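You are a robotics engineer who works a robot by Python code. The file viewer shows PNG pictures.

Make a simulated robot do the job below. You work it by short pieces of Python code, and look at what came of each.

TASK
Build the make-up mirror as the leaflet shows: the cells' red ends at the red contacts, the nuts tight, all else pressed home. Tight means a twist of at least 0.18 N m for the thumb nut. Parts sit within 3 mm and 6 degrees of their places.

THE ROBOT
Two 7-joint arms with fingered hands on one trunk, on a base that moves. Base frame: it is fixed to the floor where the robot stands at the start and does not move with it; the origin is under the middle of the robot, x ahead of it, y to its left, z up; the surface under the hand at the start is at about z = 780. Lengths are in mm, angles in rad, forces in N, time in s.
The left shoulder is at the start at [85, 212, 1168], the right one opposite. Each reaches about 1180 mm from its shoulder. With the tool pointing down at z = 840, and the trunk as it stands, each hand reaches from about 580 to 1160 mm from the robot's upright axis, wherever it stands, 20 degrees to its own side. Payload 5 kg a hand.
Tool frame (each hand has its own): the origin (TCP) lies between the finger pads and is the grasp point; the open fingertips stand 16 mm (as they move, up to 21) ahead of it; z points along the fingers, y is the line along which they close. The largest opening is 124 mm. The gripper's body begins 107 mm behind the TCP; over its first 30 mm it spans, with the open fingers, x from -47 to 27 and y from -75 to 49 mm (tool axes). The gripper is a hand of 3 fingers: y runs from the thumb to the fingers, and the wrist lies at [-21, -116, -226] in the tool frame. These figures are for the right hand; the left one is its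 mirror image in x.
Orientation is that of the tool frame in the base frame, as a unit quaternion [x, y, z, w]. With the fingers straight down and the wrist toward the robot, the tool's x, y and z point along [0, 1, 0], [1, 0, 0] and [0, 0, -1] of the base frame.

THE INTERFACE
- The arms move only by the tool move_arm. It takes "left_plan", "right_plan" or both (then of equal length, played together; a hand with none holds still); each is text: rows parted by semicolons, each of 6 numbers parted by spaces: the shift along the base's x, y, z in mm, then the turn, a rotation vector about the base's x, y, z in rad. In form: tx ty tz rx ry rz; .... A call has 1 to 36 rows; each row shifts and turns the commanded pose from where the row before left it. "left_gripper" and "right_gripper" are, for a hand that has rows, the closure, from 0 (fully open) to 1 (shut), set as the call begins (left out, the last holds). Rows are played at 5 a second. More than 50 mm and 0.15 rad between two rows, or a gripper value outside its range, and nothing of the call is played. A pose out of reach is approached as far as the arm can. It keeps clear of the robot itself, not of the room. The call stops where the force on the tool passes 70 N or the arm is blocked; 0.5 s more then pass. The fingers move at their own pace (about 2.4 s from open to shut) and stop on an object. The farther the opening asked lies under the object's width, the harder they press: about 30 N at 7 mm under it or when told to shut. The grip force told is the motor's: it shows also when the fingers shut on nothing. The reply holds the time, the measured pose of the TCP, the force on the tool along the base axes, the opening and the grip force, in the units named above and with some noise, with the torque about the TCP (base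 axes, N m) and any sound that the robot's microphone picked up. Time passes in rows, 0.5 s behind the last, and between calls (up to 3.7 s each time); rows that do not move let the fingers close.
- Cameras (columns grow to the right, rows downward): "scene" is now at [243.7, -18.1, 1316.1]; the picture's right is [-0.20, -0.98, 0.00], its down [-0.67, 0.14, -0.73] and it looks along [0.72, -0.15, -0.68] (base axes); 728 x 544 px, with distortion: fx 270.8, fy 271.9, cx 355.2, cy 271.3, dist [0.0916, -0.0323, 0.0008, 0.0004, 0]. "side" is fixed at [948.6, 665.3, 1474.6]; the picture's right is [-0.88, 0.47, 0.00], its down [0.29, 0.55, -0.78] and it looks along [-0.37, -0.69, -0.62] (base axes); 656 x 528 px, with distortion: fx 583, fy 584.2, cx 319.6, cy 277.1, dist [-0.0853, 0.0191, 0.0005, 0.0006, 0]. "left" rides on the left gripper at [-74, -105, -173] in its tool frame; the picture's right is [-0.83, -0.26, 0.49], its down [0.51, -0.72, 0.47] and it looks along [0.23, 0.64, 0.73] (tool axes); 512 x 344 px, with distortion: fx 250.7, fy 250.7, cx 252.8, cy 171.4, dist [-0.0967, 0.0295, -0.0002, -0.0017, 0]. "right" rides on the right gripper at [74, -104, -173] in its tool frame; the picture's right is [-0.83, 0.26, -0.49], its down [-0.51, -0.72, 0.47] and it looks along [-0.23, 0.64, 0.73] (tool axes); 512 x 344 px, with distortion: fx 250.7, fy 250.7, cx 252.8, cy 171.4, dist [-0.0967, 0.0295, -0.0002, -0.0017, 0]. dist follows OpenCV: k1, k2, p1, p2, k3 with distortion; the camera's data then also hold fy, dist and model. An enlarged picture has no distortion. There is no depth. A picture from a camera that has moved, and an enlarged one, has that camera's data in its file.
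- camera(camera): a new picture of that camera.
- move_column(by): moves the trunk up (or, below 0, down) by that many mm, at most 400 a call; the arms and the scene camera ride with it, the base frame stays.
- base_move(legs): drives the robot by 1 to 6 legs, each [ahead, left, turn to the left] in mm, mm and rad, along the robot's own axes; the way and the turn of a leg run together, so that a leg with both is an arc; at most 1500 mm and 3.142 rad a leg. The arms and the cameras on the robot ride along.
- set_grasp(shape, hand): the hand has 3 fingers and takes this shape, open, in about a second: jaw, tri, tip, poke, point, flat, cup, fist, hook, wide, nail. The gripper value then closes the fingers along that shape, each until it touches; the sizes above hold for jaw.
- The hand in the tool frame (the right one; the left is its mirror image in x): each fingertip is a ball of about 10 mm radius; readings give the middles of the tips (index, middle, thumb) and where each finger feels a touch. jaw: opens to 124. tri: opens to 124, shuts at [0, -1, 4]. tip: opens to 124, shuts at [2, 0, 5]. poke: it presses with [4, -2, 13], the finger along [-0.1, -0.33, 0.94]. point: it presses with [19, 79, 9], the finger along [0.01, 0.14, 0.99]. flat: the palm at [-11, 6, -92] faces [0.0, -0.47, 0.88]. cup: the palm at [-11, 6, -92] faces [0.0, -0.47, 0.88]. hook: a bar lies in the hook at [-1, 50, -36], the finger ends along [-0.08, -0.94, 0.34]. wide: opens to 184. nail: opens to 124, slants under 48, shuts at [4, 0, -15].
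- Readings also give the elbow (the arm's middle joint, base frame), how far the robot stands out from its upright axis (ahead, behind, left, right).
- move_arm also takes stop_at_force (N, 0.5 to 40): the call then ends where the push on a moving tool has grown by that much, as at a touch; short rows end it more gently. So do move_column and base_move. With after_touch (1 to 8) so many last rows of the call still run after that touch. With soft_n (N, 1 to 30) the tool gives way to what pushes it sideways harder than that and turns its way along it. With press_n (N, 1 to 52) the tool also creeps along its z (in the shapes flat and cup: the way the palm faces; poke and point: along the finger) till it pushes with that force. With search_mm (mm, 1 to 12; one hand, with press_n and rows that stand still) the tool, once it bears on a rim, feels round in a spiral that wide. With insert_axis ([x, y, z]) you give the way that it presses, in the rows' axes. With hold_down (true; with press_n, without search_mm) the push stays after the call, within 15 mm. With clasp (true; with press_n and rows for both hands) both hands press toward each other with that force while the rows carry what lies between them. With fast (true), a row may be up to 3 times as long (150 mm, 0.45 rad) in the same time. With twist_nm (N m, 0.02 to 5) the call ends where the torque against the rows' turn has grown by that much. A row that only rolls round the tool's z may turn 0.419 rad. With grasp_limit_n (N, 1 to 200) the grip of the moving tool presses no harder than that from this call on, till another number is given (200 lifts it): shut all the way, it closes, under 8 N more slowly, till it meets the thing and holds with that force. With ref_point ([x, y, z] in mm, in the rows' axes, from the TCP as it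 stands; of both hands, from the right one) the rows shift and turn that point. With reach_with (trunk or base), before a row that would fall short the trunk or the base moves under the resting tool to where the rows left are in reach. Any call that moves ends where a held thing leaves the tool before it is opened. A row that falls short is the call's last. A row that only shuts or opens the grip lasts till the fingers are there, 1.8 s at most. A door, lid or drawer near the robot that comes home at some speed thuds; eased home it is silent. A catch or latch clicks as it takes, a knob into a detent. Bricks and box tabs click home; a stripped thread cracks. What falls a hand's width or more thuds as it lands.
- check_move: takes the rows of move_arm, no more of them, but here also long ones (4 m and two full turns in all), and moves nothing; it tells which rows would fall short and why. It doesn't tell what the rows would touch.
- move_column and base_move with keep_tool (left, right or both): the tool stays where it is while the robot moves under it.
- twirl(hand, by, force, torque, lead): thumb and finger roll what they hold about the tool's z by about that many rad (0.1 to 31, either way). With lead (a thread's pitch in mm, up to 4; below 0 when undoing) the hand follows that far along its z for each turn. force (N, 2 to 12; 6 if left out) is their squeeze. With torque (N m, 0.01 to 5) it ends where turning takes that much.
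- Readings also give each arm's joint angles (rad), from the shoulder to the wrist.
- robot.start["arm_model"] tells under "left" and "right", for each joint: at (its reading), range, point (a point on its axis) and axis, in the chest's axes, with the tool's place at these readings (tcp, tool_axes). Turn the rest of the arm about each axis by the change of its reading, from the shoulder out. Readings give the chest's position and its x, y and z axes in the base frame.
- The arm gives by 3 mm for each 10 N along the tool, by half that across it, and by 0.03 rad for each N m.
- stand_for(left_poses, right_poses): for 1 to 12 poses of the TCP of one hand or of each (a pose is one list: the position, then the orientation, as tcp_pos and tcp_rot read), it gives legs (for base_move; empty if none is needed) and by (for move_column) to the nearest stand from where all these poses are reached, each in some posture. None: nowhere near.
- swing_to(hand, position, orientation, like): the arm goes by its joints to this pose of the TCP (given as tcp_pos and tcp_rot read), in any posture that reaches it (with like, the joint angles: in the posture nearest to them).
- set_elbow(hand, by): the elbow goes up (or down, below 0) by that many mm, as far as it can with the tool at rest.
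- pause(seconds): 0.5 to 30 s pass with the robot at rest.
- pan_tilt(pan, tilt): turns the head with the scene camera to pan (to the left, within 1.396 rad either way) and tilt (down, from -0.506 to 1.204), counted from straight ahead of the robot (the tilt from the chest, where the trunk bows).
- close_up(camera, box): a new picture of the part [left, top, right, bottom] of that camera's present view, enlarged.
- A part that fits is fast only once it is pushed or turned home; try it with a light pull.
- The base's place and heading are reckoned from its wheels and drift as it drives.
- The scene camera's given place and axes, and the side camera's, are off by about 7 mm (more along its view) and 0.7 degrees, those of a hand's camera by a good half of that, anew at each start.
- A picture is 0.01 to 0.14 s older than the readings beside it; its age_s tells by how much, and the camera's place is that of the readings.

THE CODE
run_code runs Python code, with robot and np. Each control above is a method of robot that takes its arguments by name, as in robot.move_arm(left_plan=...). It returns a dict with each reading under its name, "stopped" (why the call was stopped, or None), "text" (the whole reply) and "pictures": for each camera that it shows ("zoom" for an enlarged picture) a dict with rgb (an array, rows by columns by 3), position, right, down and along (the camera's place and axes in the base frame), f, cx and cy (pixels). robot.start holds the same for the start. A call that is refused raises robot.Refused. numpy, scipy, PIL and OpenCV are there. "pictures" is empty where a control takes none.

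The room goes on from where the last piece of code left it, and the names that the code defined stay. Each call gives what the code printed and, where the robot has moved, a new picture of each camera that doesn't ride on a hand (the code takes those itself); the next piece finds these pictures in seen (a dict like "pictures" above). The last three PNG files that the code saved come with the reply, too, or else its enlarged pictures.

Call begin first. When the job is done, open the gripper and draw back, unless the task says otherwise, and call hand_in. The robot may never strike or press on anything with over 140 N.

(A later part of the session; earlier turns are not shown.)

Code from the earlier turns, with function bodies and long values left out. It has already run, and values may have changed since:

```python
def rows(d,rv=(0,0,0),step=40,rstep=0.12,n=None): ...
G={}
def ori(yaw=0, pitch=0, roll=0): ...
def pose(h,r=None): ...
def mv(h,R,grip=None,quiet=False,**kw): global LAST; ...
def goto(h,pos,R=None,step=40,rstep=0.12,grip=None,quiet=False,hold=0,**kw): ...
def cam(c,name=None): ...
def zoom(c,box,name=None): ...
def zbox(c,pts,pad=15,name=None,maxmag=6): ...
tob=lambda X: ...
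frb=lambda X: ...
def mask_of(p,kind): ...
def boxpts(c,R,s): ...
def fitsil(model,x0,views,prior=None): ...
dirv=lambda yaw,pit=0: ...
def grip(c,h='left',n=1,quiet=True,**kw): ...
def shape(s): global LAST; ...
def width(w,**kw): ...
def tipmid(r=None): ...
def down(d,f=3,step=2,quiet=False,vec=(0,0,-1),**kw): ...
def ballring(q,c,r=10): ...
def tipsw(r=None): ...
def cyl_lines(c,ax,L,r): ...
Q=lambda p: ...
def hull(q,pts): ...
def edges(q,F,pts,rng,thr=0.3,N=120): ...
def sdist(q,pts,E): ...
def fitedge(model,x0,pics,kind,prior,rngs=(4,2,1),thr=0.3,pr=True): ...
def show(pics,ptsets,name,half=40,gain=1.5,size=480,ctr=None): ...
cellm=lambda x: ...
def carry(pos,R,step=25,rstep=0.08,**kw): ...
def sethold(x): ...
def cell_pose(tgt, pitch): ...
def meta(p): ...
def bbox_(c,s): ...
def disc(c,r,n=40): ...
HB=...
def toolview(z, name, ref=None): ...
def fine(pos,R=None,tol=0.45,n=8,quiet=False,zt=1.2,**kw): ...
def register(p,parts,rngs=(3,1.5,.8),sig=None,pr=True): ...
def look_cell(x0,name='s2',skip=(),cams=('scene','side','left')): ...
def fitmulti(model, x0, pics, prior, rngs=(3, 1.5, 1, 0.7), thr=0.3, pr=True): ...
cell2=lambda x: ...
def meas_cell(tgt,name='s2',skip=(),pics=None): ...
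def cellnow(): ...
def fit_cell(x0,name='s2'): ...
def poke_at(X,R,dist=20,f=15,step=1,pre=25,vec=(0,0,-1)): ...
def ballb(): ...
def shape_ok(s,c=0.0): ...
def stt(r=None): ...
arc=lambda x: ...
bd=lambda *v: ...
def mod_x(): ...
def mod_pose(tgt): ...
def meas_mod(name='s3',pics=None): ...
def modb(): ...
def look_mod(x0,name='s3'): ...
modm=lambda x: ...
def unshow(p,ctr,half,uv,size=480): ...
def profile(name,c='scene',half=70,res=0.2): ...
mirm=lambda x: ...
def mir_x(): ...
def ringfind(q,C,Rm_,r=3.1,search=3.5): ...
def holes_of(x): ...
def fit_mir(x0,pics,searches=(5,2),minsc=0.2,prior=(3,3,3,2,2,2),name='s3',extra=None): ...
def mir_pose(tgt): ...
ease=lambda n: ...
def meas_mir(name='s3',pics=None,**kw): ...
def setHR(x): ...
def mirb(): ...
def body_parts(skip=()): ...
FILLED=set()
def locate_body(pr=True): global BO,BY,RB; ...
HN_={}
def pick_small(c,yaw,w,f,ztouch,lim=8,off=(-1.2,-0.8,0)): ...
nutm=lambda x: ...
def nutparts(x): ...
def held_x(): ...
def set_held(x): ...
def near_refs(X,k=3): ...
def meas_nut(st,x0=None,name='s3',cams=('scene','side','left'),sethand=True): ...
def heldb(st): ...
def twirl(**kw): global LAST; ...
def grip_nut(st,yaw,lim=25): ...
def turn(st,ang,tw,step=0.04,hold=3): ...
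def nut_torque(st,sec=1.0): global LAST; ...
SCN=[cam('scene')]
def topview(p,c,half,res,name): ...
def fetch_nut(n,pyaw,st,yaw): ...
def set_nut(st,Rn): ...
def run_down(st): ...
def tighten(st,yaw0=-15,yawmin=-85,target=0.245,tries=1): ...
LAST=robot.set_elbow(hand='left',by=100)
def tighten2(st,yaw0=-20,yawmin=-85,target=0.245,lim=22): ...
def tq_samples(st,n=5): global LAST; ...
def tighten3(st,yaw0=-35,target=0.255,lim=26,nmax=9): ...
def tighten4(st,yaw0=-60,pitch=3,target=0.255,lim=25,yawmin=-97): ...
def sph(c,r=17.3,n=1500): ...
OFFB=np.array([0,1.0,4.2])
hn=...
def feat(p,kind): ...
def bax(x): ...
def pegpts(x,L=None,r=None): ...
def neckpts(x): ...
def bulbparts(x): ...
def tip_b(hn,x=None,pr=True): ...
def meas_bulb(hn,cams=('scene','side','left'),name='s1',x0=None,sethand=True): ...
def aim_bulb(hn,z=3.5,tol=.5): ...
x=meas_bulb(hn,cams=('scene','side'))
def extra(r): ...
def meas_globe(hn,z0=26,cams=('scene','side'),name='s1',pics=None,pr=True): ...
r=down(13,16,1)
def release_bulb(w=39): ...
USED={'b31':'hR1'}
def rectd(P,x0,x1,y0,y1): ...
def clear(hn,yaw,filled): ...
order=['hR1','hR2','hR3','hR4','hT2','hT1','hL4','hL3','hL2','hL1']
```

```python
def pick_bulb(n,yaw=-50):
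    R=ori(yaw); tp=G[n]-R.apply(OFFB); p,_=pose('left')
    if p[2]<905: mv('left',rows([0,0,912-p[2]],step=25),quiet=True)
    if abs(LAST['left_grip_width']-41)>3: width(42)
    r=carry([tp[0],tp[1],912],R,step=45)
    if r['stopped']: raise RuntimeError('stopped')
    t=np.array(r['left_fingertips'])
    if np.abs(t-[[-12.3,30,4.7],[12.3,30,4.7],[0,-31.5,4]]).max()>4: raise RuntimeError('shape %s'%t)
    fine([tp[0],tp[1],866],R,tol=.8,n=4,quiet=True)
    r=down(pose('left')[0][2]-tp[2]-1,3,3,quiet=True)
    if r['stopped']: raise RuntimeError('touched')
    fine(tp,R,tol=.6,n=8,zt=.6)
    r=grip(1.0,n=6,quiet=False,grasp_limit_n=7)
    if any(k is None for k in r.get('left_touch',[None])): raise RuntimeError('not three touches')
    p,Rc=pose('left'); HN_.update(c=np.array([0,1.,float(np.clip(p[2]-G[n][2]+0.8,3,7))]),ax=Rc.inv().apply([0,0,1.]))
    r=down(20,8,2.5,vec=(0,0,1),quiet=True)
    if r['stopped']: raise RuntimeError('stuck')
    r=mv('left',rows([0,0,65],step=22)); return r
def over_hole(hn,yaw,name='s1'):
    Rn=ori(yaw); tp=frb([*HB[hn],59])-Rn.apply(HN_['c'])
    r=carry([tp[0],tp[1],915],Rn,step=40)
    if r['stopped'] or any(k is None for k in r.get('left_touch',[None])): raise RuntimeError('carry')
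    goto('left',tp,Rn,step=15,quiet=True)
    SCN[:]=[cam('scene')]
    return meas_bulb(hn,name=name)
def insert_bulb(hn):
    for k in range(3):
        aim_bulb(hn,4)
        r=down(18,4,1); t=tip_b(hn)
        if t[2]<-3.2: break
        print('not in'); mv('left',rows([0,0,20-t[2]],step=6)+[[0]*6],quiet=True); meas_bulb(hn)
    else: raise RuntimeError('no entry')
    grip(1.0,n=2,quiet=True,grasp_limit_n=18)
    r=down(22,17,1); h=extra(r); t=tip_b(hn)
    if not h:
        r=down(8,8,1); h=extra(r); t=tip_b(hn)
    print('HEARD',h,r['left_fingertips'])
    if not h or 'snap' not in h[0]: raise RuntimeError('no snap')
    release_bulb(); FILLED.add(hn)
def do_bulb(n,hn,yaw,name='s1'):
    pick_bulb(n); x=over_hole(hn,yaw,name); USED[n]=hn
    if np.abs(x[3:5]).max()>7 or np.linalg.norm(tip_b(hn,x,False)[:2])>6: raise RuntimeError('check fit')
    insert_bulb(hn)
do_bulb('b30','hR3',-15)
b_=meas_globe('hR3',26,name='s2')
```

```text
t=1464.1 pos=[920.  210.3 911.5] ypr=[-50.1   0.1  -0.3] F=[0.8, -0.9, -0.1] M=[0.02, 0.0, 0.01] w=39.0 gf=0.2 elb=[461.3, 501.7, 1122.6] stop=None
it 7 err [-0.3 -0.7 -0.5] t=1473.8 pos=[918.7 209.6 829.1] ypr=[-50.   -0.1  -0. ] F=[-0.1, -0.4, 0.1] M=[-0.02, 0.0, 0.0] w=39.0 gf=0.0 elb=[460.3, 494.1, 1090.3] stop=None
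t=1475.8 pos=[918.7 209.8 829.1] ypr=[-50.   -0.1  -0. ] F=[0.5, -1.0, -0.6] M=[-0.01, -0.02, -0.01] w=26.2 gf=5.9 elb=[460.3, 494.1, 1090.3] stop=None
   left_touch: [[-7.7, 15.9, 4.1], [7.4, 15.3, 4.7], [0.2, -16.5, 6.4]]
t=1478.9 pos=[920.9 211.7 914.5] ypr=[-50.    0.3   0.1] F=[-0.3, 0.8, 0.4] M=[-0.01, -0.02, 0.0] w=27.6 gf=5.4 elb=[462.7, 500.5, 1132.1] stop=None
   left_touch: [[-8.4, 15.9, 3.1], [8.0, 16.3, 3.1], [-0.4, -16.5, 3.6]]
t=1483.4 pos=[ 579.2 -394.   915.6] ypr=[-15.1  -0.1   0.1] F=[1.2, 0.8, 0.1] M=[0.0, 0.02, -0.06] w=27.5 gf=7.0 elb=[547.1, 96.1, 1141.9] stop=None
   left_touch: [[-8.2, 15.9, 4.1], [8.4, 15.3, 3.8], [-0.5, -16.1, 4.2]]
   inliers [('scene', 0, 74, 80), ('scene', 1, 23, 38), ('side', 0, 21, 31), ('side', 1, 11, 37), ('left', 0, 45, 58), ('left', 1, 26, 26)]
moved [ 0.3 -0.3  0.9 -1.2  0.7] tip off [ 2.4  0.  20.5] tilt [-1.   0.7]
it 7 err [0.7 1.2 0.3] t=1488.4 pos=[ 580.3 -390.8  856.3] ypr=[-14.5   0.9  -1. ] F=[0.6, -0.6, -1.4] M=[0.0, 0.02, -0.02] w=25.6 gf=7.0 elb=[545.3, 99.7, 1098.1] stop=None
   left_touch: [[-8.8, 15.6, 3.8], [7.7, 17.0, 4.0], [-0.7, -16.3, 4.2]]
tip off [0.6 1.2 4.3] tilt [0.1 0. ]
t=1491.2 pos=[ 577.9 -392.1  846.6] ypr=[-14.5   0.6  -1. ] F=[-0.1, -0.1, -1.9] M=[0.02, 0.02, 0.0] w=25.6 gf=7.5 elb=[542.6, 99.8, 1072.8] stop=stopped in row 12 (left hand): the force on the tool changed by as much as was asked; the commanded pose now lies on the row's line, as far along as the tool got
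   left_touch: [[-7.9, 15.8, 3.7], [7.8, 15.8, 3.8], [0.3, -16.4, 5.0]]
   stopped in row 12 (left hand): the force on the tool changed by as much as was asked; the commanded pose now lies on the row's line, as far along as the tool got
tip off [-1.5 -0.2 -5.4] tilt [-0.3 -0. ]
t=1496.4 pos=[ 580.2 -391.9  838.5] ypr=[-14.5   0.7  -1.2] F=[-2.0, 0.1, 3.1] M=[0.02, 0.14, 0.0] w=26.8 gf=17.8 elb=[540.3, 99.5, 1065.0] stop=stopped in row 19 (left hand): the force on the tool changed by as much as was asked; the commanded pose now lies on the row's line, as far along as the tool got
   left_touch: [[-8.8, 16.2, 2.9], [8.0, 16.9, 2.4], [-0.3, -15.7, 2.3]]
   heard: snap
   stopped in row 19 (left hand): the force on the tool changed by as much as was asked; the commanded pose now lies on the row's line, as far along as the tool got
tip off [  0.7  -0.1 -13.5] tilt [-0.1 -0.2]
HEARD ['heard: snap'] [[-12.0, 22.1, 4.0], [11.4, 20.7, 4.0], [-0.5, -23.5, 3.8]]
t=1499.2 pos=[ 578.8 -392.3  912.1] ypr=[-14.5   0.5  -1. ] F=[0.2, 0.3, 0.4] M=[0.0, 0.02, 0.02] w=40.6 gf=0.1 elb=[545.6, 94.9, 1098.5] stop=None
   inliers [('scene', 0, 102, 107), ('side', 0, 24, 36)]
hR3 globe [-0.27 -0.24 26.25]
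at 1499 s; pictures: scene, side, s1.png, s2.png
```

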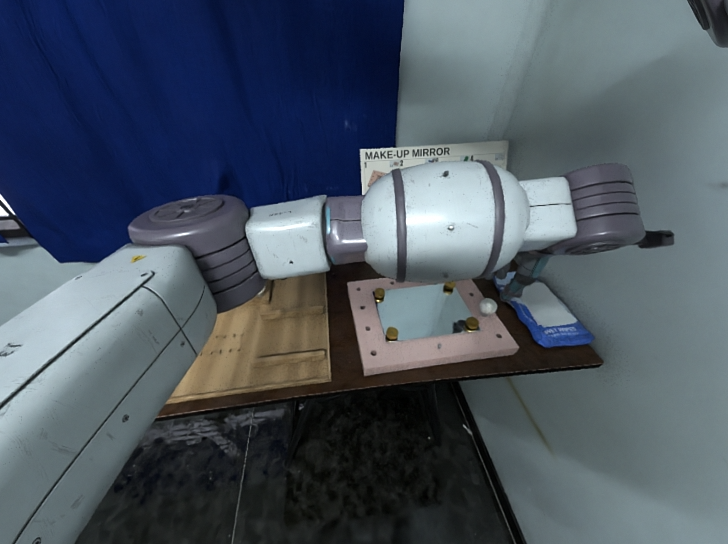

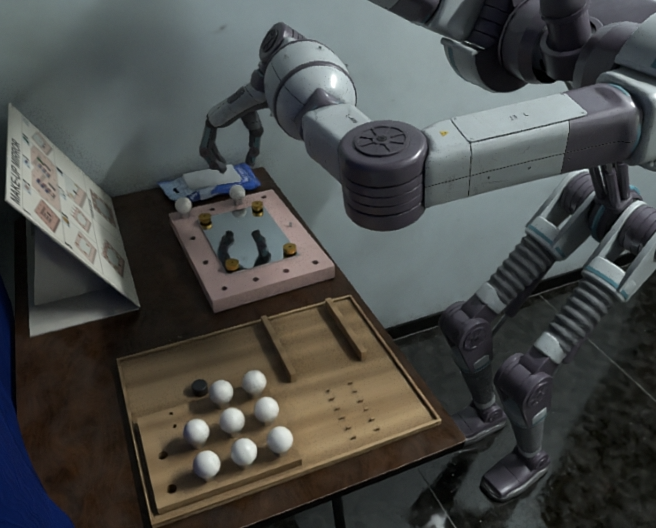

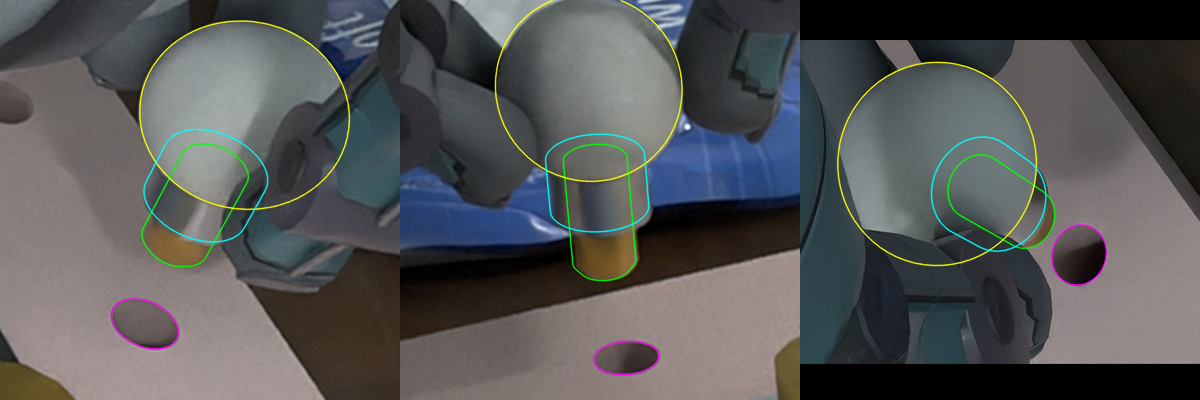

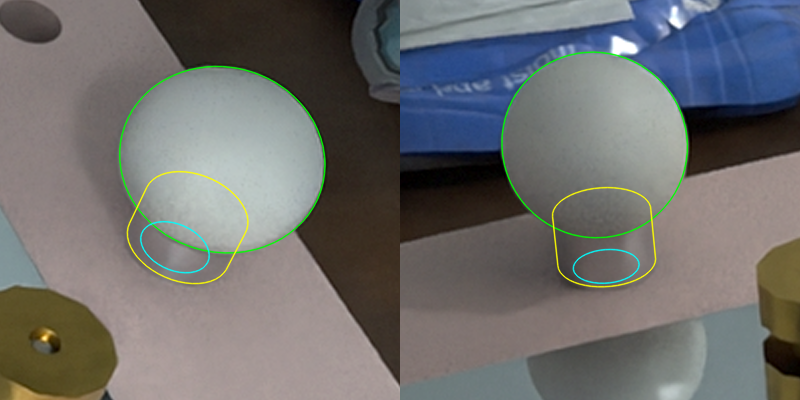

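```python
OFFB[2]=4.8
do_bulb('b21','hR2',-62,'s1'); b_=meas_globe('hR2',26,name=None)
do_bulb('b20','hR4',-60,'s2'); b_=meas_globe('hR4',26,name='s3')
```

```text
r=[-49.9  -0.2   0.3] F=[0.0, 0.0, -0.1] M=[0.02, -0.01, 0.0] w=40.6 gf=0.2 elb=[441.2, 519.2, 1068.7] stop=None
t=1510.8 pos=[863.8 159.9 829.8] ypr=[-49.9  -0.2   0.3] F=[-0.5, 0.1, -0.2] M=[0.01, -0.03, -0.03] w=26.7 gf=5.7 elb=[441.2, 519.2, 1068.7] stop=None
   left_touch: [[-7.2, 16.6, 4.6], [8.6, 16.9, 5.3], [-1.2, -15.4, 5.0]]
t=1513.9 pos=[861.2 160.2 915.3] ypr=[-49.9   0.1  -0.1] F=[-0.2, 0.4, -0.1] M=[0.01, 0.0, -0.05] w=27.4 gf=6.7 elb=[446.0, 520.6, 1111.3] stop=None
   left_touch: [[-8.0, 16.3, 4.7], [8.2, 15.0, 4.6], [-0.1, -16.9, 5.2]]
t=1517.6 pos=[ 644.  -392.1  915.7] ypr=[-62.1  -0.4   0. ] F=[0.2, 0.4, -0.1] M=[-0.01, 0.03, 0.0] w=27.4 gf=6.6 elb=[558.2, 157.9, 1114.1] stop=None
   left_touch: [[-7.8, 15.2, 5.4], [7.6, 16.1, 4.3], [0.0, -15.4, 4.7]]
   inliers [('scene', 0, 55, 64), ('scene', 1, 30, 31), ('side', 0, 43, 48), ('side', 1, 14, 46), ('left', 0, 67, 73), ('left', 1, 26, 26)]
moved [ 1.2 -0.8 -0.3 -1.6 -0.3] tip off [ 1.2 -4.  20.4] tilt [-1.1 -0.3]
it 3 err [-0.1 -0.4  0.8] t=1520.7 pos=[ 639.1 -394.4  858.7] ypr=[-62.2   0.7  -1. ] F=[0.1, 0.2, 0.6] M=[-0.02, -0.01, 0.0] w=27.6 gf=7.5 elb=[552.5, 157.6, 1082.3] stop=None
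   left_touch: [[-7.9, 16.5, 5.1], [9.2, 16.6, 4.3], [-0.4, -16.2, 4.8]]
tip off [-0.1 -0.4  4.8] tilt [-0.  -0.1]
t=1523.3 pos=[ 640.1 -393.5  852.2] ypr=[-62.2   0.7  -1. ] F=[-0.6, -0.6, 0.8] M=[-0.02, -0.03, 0.03] w=28.4 gf=6.7 elb=[551.1, 155.9, 1076.3] stop=stopped in row 11 (left hand): the force on the tool changed by as much as was asked; the commanded pose now lies on the row's line, as far along as the tool got
   left_touch: [[-7.5, 16.7, 3.9], [9.5, 17.2, 5.3], [-0.1, -16.1, 3.9]]
   stopped in row 11 (left hand): the force on the tool changed by as much as was asked; the commanded pose now lies on the row's line, as far along as the tool got
tip off [ 0.9  0.6 -1.7] tilt [-0.  -0.1]
not in
   inliers [('scene', 0, 57, 74), ('scene', 1, 27, 38), ('side', 0, 41, 50), ('side', 1, 12, 43), ('left', 0, 61, 64), ('left', 1, 28, 28)]
moved [-1.4  0.6  2.   1.9  0.2] tip off [-1.6  1.  20.9] tilt [1.8 0.1]
it 3 err [-0.2 -0.4  0.2] t=1526.2 pos=[ 640.3 -395.1  856.1] ypr=[-62.2  -0.3   0.9] F=[-0.3, 0.1, 1.5] M=[-0.01, -0.01, -0.02] w=28.4 gf=7.5 elb=[552.8, 156.2, 1079.6] stop=None
   left_touch: [[-7.6, 17.3, 4.5], [9.6, 17.2, 5.6], [0.2, -15.9, 3.7]]
tip off [ 0.1 -0.4  4.2] tilt [-0.3  0. ]
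t=1529.1 pos=[ 641.  -394.4  846.8] ypr=[-62.2  -0.3   0.9] F=[-0.7, -0.5, -1.3] M=[0.03, 0.01, -0.02] w=24.5 gf=7.3 elb=[550.8, 154.9, 1077.7] stop=stopped in row 12 (left hand): the force on the tool changed by as much as was asked; the commanded pose now lies on the row's line, as far along as the tool got
   left_touch: [[-7.8, 16.3, 5.3], [8.1, 15.3, 6.3], [-0.1, -16.4, 4.3]]
   stopped in row 12 (left hand): the force on the tool changed by as much as was asked; the commanded pose now lies on the row's line, as far along as the tool got
tip off [ 0.7  0.4 -5.1] tilt [-0.3  0. ]
t=1534.0 pos=[ 640.5 -395.2  839. ] ypr=[-62.   -0.1   0.6] F=[0.6, 0.9, 4.1] M=[0.02, 0.04, 0.06] w=25.1 gf=18.0 elb=[547.5, 157.3, 1070.0] stop=stopped in row 18 (left hand): the force on the tool changed by as much as was asked; the commanded pose now lies on the row's line, as far along as the tool got
   left_touch: [[-9.0, 16.2, 3.9], [8.0, 16.3, 4.2], [0.0, -15.9, 4.2]]
   heard: snap
   stopped in row 18 (left hand): the force on the tool changed by as much as was asked; the commanded pose now lies on the row's line, as far along as the tool got
tip off [  0.   -0.5 -12.9] tilt [0.1 0.1]
HEARD ['heard: snap'] [[-12.7, 21.0, 4.6], [11.3, 20.9, 3.7], [-1.4, -24.1, 3.3]]
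t=1537.3 pos=[ 642.1 -394.   910.7] ypr=[-62.1  -0.3   0.6] F=[0.2, -0.1, -0.3] M=[0.03, -0.04, 0.03] w=39.5 gf=0.1 elb=[557.9, 157.7, 1106.2] stop=None
   inliers [('scene', 0, 93, 103), ('side', 0, 49, 56)]
hR2 globe [-0.1   0.03 26.34]
t=1541.2 pos=[869.  215.8 914.3] ypr=[-49.9   0.   -0.1] F=[0.0, 0.0, -0.3] M=[0.03, -0.01, -0.02] w=39.5 gf=0.1 elb=[429.1, 539.9, 1109.6] stop=None
it 7 err [1.1 0.8 1.8] t=1550.5 pos=[870.4 215.8 832. ] ypr=[-49.8   0.   -0.1] F=[0.1, -0.4, 0.3] M=[0.03, 0.04, 0.03] w=39.5 gf=0.1 elb=[425.4, 535.0, 1073.0] stop=None
t=1552.5 pos=[870.3 215.8 832. ] ypr=[-49.8   0.1  -0.2] F=[-0.9, 0.0, 1.5] M=[-0.03, -0.01, -0.02] w=27.7 gf=6.2 elb=[429.4, 536.3, 1070.4] stop=None
   left_touch: [[-8.9, 16.1, 6.5], [8.4, 16.0, 5.1], [0.6, -16.6, 6.0]]
t=1555.8 pos=[868.8 215.5 915.6] ypr=[-49.8   0.   -0.1] F=[-0.5, 0.7, -0.7] M=[0.04, 0.03, -0.01] w=27.8 gf=6.6 elb=[428.8, 537.8, 1108.7] stop=None
   left_touch: [[-9.1, 16.1, 5.7], [7.4, 16.5, 5.6], [0.5, -15.9, 5.2]]
t=1560.0 pos=[ 520.9 -387.   915.1] ypr=[-60.2  -0.2   0.3] F=[-0.6, 0.6, 0.6] M=[0.0, 0.0, 0.01] w=27.6 gf=7.0 elb=[554.4, 159.7, 1102.0] stop=None
   left_touch: [[-8.6, 15.9, 6.3], [8.2, 15.8, 6.2], [-0.5, -15.6, 4.7]]
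   inliers [('scene', 0, 37, 54), ('side', 0, 58, 71), ('side', 1, 44, 47), ('left', 0, 67, 73), ('left', 1, 11, 25)]
moved [-0.6 -1.4  2.8 -1.4  1.4] tip off [-0.4 -1.3 23. ] tilt [-1.5  1.4]
it 4 err [-0.2 -0.1  0.9] t=1563.5 pos=[ 520.9 -387.3  857.5] ypr=[-60.2  -0.2  -2.3] F=[-0.1, 0.0, 0.3] M=[-0.01, -0.03, -0.01] w=26.4 gf=7.2 elb=[546.0, 167.9, 1059.2] stop=None
   left_touch: [[-8.7, 15.7, 6.5], [7.8, 15.7, 7.2], [0.2, -16.0, 6.3]]
tip off [-0.5 -0.   4.9] tilt [0.3 0.1]
t=1565.6 pos=[ 518.6 -386.1  853.7] ypr=[-60.2  -0.1  -2.3] F=[0.0, -0.3, 0.7] M=[0.01, 0.05, 0.01] w=27.6 gf=7.2 elb=[550.8, 169.1, 1056.9] stop=stopped in row 8 (left hand): the force on the tool changed by as much as was asked; the commanded pose now lies on the row's line, as far along as the tool got
   left_touch: [[-9.4, 16.4, 5.7], [8.5, 15.4, 7.3], [-1.0, -16.1, 4.7]]
   stopped in row 8 (left hand): the force on the tool changed by as much as was asked; the commanded pose now lies on the row's line, as far along as the tool got
tip off [-2.9  1.1  1.1] tilt [0.3 0.2]
not in
   inliers [('scene', 0, 37, 44), ('scene', 1, 10, 10), ('side', 0, 55, 73), ('side', 1, 30, 45), ('left', 0, 65, 72), ('left', 1, 26, 26)]
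moved [ 0.7  0.6 -1.6  0.3 -1.5] tip off [-2.   1.3 16.5] tilt [ 0.6 -1.4]
it 5 err [ 0.3  0.2 -0.1] t=1570.5 pos=[ 520.7 -387.7  858.2] ypr=[-60.2   0.6  -1. ] F=[-0.4, 0.9, -0.1] M=[-0.03, -0.01, -0.04] w=26.4 gf=7.3 elb=[548.1, 160.2, 1058.2] stop=None
   left_touch: [[-8.4, 15.8, 6.7], [7.6, 15.9, 6.4], [-0.4, -17.5, 6.0]]
tip off [0.4 0.3 3.9] tilt [-0.1 -0. ]
t=1573.4 pos=[ 519.9 -388.   849.4] ypr=[-60.2   0.6  -1. ] F=[0.5, -1.3, -2.4] M=[-0.05, -0.01, 0.02] w=26.1 gf=7.0 elb=[546.3, 162.9, 1055.1] stop=stopped in row 12 (left hand): the force on the tool changed by as much as was asked; the commanded pose now lies on the row's line, as far along as the tool got
   left_touch: [[-9.8, 16.3, 6.8], [7.7, 15.6, 6.4], [-1.3, -16.1, 5.7]]
   stopped in row 12 (left hand): the force on the tool changed by as much as was asked; the commanded pose now lies on the row's line, as far along as the tool got
tip off [-0.4 -0.1 -4.9] tilt [-0.1 -0. ]
t=1578.3 pos=[ 520.2 -387.9  842.4] ypr=[-60.2   0.6  -1. ] F=[-1.1, 0.6, 3.4] M=[0.0, 0.03, 0.0] w=25.1 gf=17.9 elb=[544.3, 159.7, 1047.7] stop=stopped in row 19 (left hand): the force on the tool changed by as much as was asked; the commanded pose now lies on the row's line, as far along as the tool got
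   left_touch: [[-9.0, 16.6, 8.0], [8.5, 14.9, 6.0], [-0.3, -16.1, 5.1]]
   heard: snap
   stopped in row 19 (left hand): the force on the tool changed by as much as was asked; the commanded pose now lies on the row's line, as far along as the tool got
tip off [ -0.1   0.  -11.9] tilt [-0.1 -0. ]
HEARD ['heard: snap'] [[-12.6, 20.9, 5.6], [12.3, 20.7, 3.7], [-0.5, -22.5, 3.0]]
t=1581.0 pos=[ 520.9 -387.9  914.8] ypr=[-60.2   0.4  -1.1] F=[0.1, -0.7, -0.5] M=[0.03, -0.01, -0.01] w=39.4 gf=0.1 elb=[560.3, 163.2, 1109.5] stop=None
   inliers [('scene', 0, 103, 118), ('side', 0, 57, 69)]
hR4 globe [ 0.11 -0.03 26.41]
at 1581 s; pictures: scene, side, s2.png, s1.png, s3.png
```

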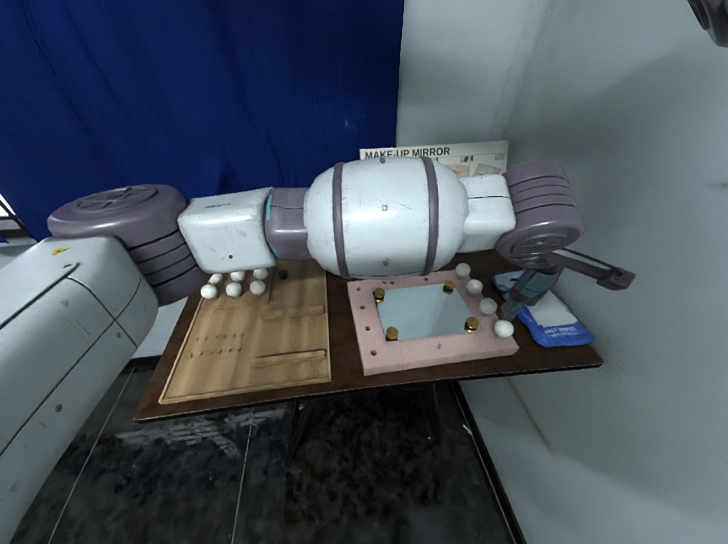

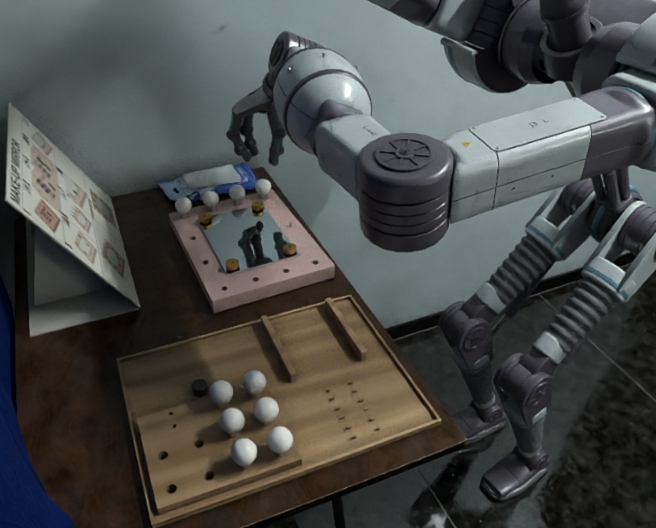

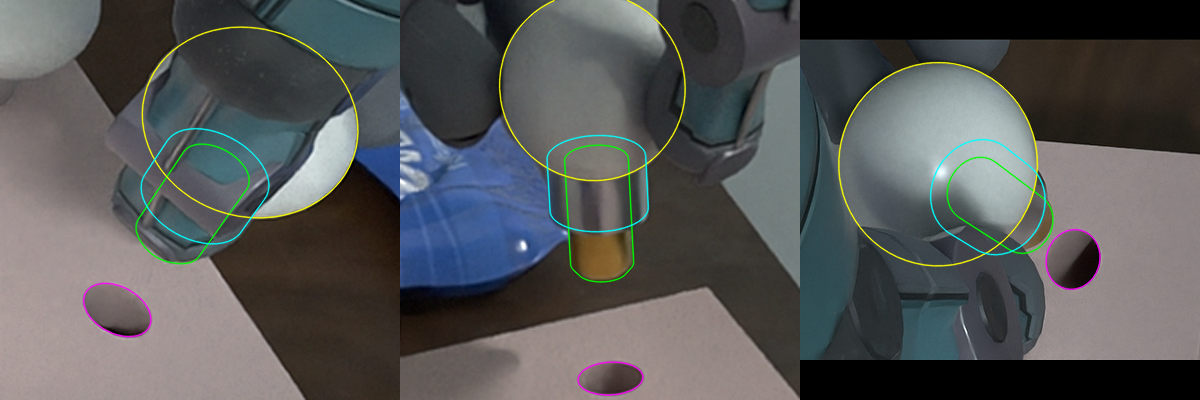

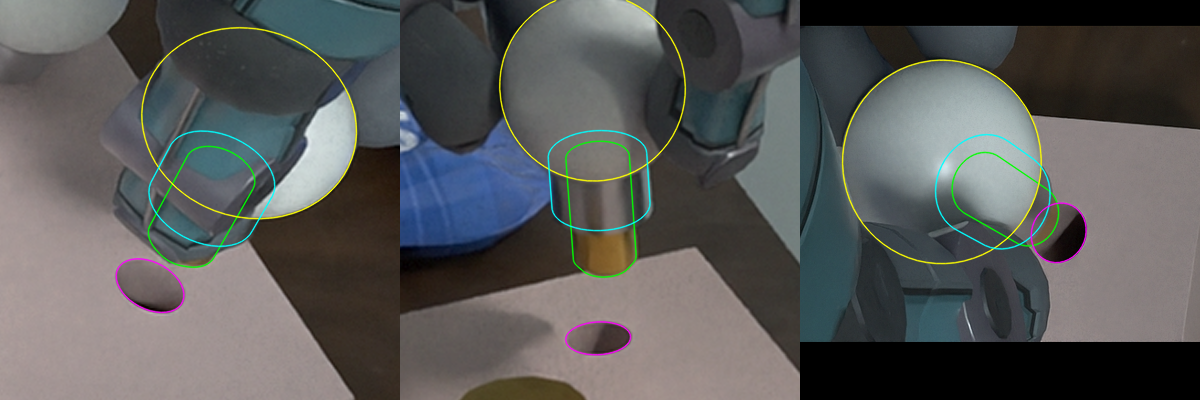

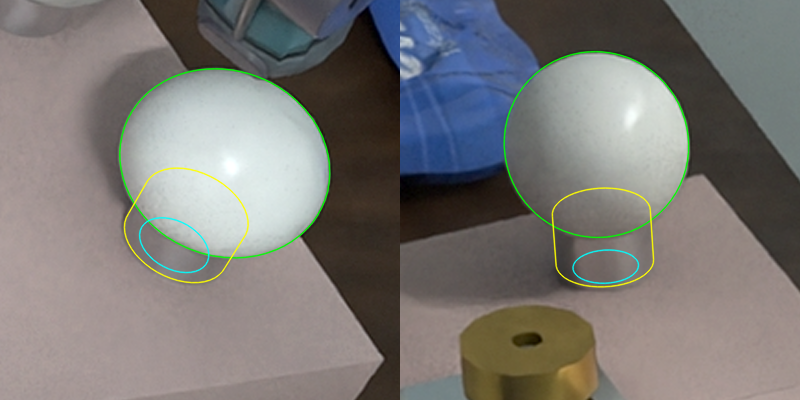

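```python
import io,contextlib
def quietly(f,*a,keys=('HEARD','moved','not in','globe'),**k):
    buf=io.StringIO()
    try:
        with contextlib.redirect_stdout(buf): r=f(*a,**k)
    except Exception as e:
        print(buf.getvalue()[-2500:]); raise
    print('\n'.join(l for l in buf.getvalue().split('\n') if any(s in l for s in keys+('heard',)))); return r
quietly(do_bulb,'b12','hT2',-45,'s1'); b_=meas_globe('hT2',26,name=None)
quietly(do_bulb,'b11','hT1',-15,'s2'); b_=meas_globe('hT1',26,name='s3')
```

```text
moved [ 0.7 -0.3 -0.4 -0.   0.5] tip off [ 1.6 -0.1 23.3] tilt [0.5 0.7]
   heard: snap
HEARD ['heard: snap'] [[-13.1, 21.4, 5.1], [12.6, 22.5, 3.9], [0.5, -24.0, 4.5]]
   inliers [('scene', 0, 86, 107), ('side', 0, 59, 59)]
hT2 globe [-0.2   0.23 26.44]
moved [-1.2 -0.8  1.6 -2.3  1. ] tip off [ 1.3  0.1 21.8] tilt [-2.3  0.6]
   heard: snap
HEARD ['heard: snap'] [[-11.6, 22.4, 4.7], [13.0, 21.1, 4.0], [-0.5, -23.8, 3.7]]
   inliers [('scene', 0, 96, 117), ('side', 0, 54, 54)]
hT1 globe [ 0.01  0.43 26.46]
at 1649 s; pictures: scene, side, s1.png, s2.png, s3.png
```

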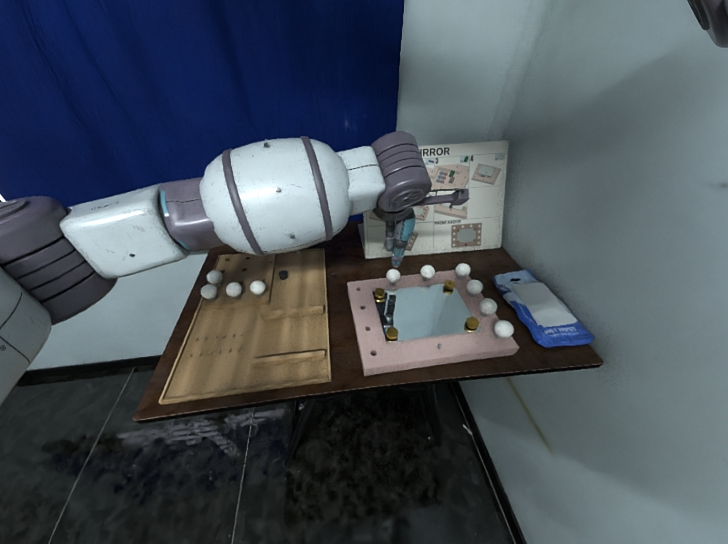

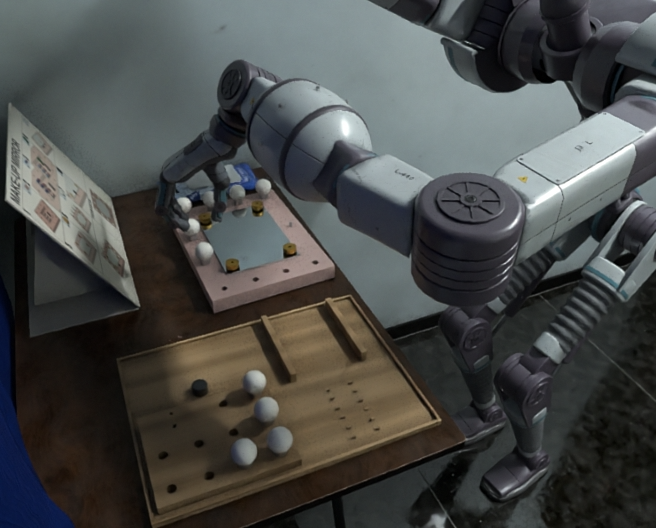

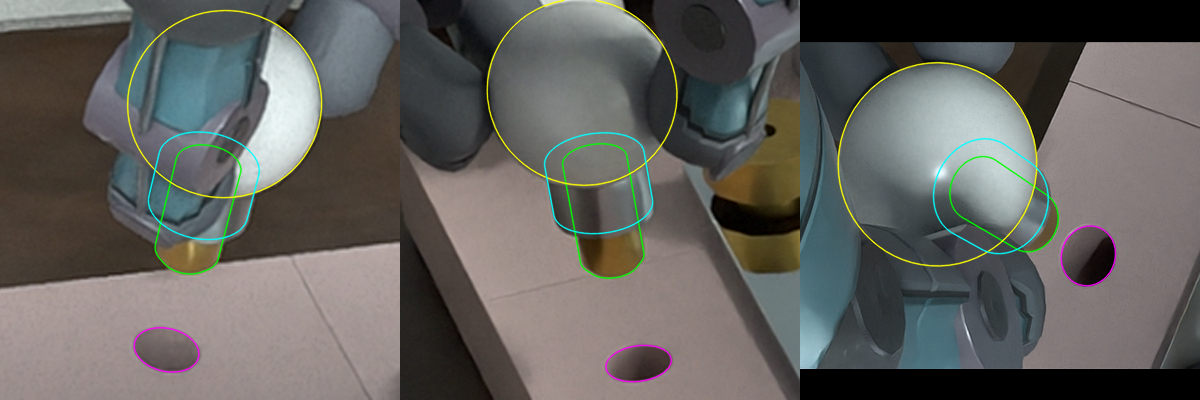

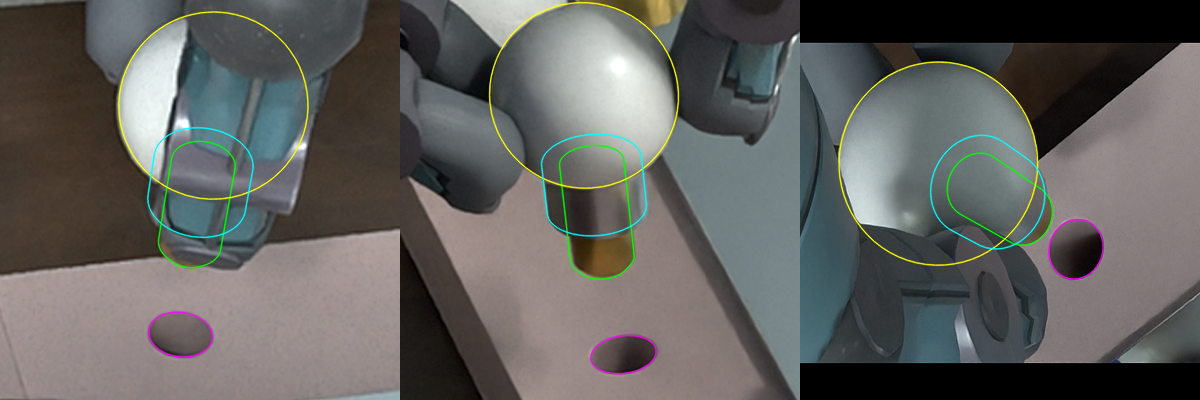

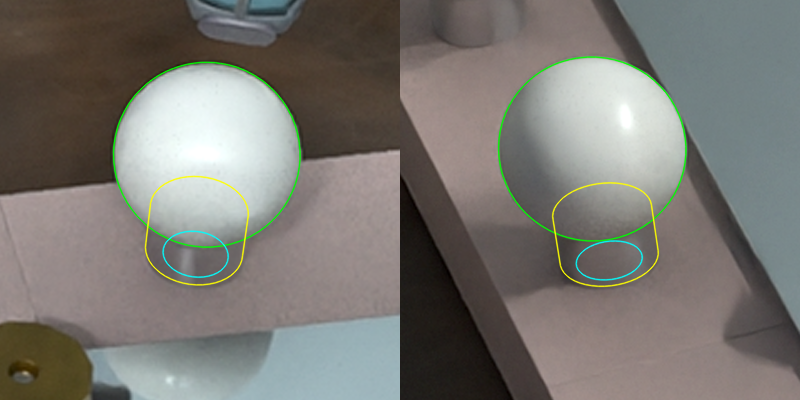

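```python
print(clear('hL2',-10,FILLED),clear('hL4',-10,FILLED|{'hL2'}))
quietly(do_bulb,'b10','hL2',-10,'s1'); b_=meas_globe('hL2',26,name=None)
quietly(do_bulb,'b02','hL4',-10,'s2'); b_=meas_globe('hL4',26,name='s3')
```

```text
(np.float64(9.7), np.float64(50.7)) (np.float64(9.2), np.float64(58.8))
moved [ 0.1  0.6 -0.3 -1.8 -1.1] tip off [ 2.6  1.  20.2] tilt [-2.1 -1.1]
   heard: snap
HEARD ['heard: snap'] [[-12.2, 21.3, 4.0], [12.5, 20.8, 4.9], [-0.3, -24.2, 2.7]]
   inliers [('scene', 0, 88, 96), ('side', 0, 31, 31)]
hL2 globe [-0.11 -0.17 26.1 ]
moved [-0.2 -1.2  0.8 -5.3  0.3] tip off [ 1.6 -0.8 20.7] tilt [-4.9 -0.3]
not in
moved [ 0.5  0.7  0.6  1.6 -2.3] tip off [-1.4 -1.4 20.3] tilt [ 1.6 -2.5]
not in
moved [-0.2 -0.  -0.9 -1.   2. ] tip off [-0.   1.7 20.5] tilt [-0.9  1.9]
   heard: snap
HEARD ['heard: snap'] [[-11.9, 22.0, 4.1], [11.5, 20.3, 3.8], [-0.5, -24.8, 3.8]]
   inliers [('scene', 0, 62, 72), ('side', 0, 36, 38)]
hL4 globe [-0.72  0.05 26.39]
at 1729 s; pictures: scene, side, s2.png, s1.png, s3.png
```

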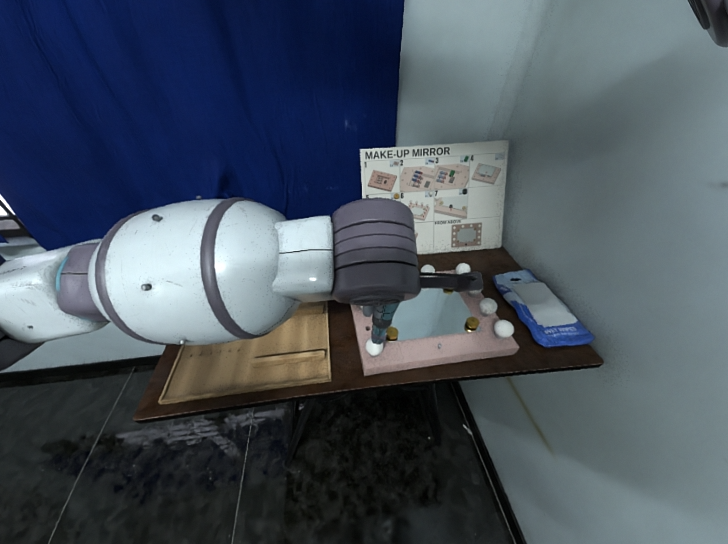

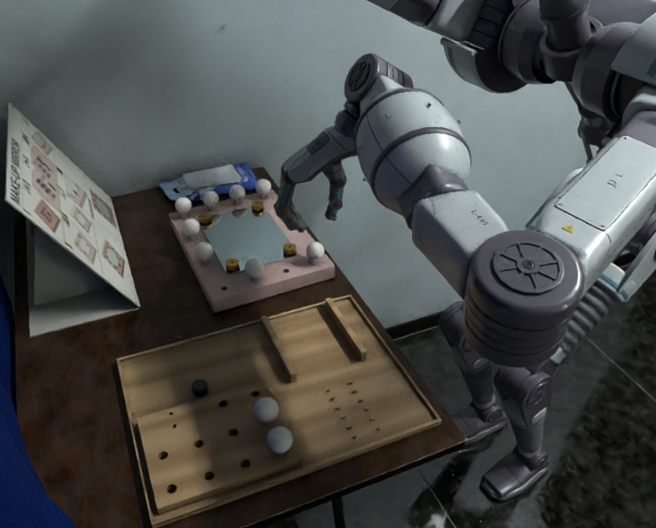

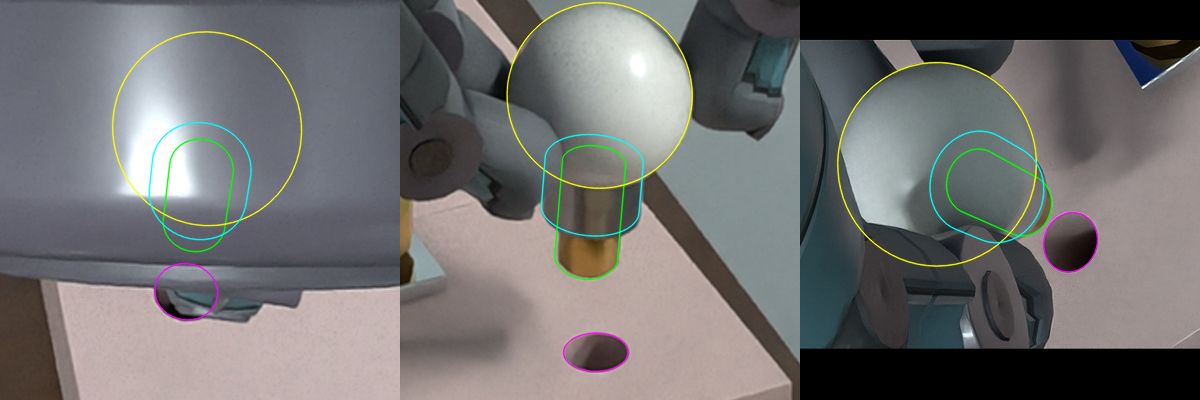

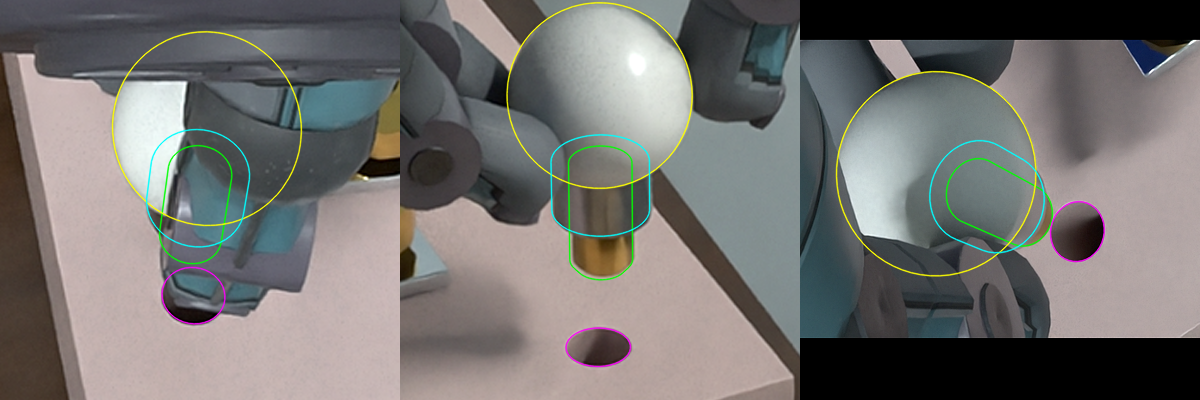

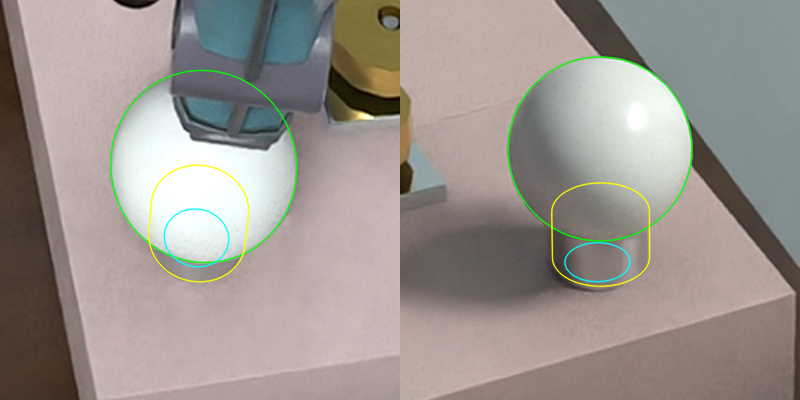

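```python
print(clear('hL3',-60,FILLED),clear('hL1',-55,FILLED))
quietly(do_bulb,'b01','hL3',-60,'s1'); b_=meas_globe('hL3',26,name=None)
quietly(do_bulb,'b00','hL1',-55,'s2'); b_=meas_globe('hL1',26,name='s3')
```

```text
(np.float64(16.0), np.float64(10.0)) (np.float64(21.0), np.float64(18.0))
moved [-2.2  0.4  1.9 -2.  -4.3] tip off [-0.  -3.  20.6] tilt [-2.  -4.1]
   heard: snap
HEARD ['heard: snap'] [[-13.7, 18.8, 4.7], [12.2, 18.7, 4.1], [-0.1, -26.0, 2.5]]
   inliers [('scene', 0, 73, 110), ('side', 0, 53, 53)]
hL3 globe [-0.01 -0.05 26.13]
moved [-1.8  0.6  1.6 -3.1 -3.7] tip off [ 1.  -3.2 21.9] tilt [-2.9 -3.9]
   heard: snap
HEARD ['heard: snap'] [[-12.7, 21.3, 5.3], [11.9, 20.0, 4.1], [0.3, -24.1, 3.0]]
   inliers [('scene', 0, 104, 117), ('side', 0, 60, 62)]
hL1 globe [-0.45  0.83 26.66]
at 1798 s; pictures: scene, side, s1.png, s2.png, s3.png
```

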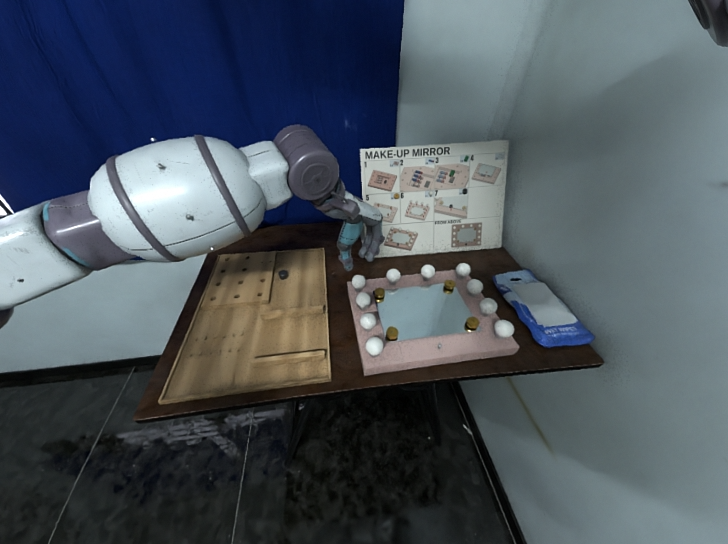

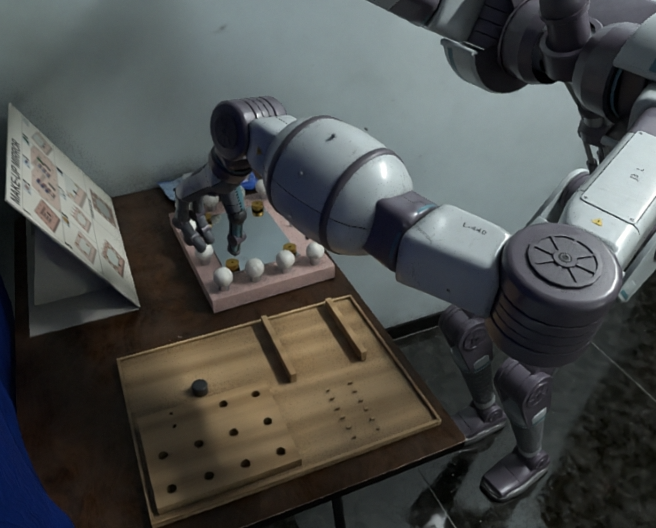

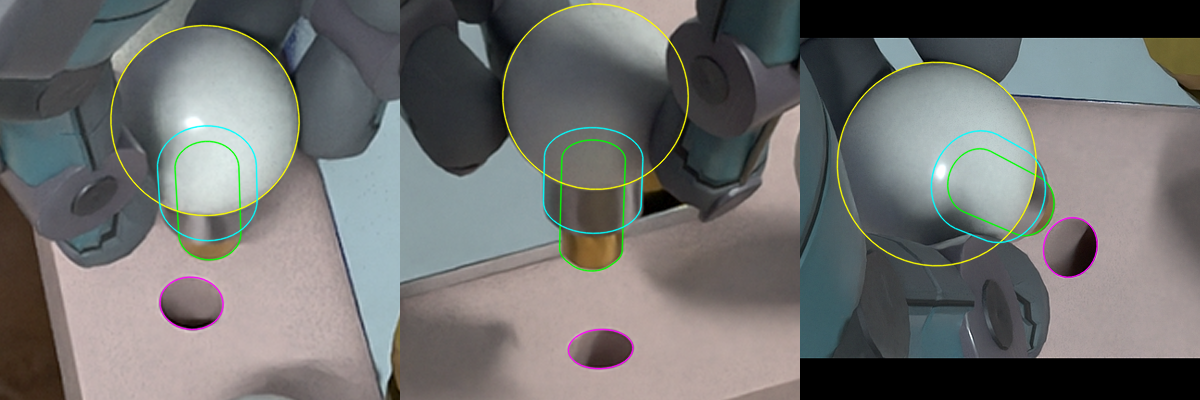

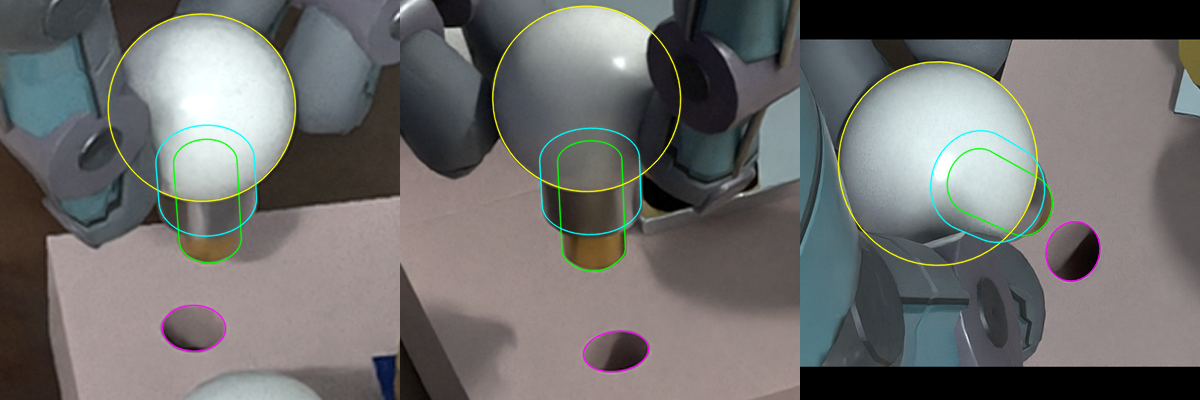

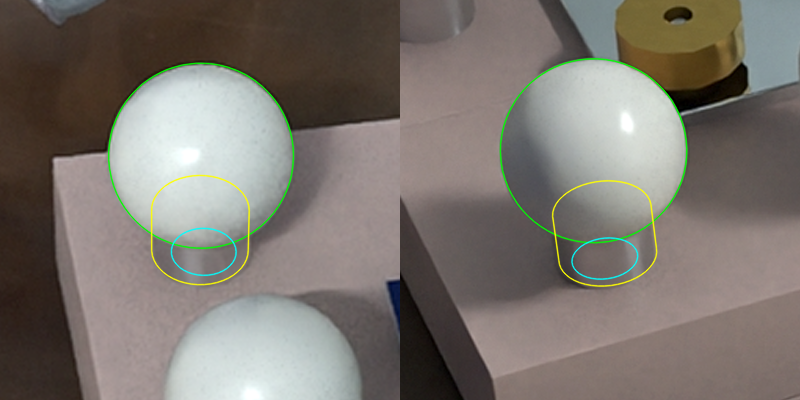

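```python
r=carry([700,300,960],ori(-30),step=45)
SCN[:]=[cam('scene')]
K=G['knob']-[0,0,7]; SH=frb([-98,0,5])
pk=[zbox('scene',[K],25),zbox('side',[K],25)]; ps=[zbox('scene',[SH],25),zbox('side',[SH],25)]
show(pk,[np.array([K,K+.01,K+[0,.01,0]])],'s1',20,gain=2.5,size=500); show(ps,[np.array([SH,SH+.01,SH+[0,.01,0]])],'s2',14,gain=1.2,size=500)
c=zoom('scene',[420,185,500,250],'c')
```

```text
t=1800.8 pos=[701.7 296.7 961.5] ypr=[-30.4   0.    0. ] F=[0.0, -0.1, 0.1] M=[-0.03, 0.02, -0.01] w=39.6 gf=0.0 elb=[270.5, 651.1, 1133.1] stop=None
at 1801 s; pictures: scene, side, s1.png, s2.png, c.png
```

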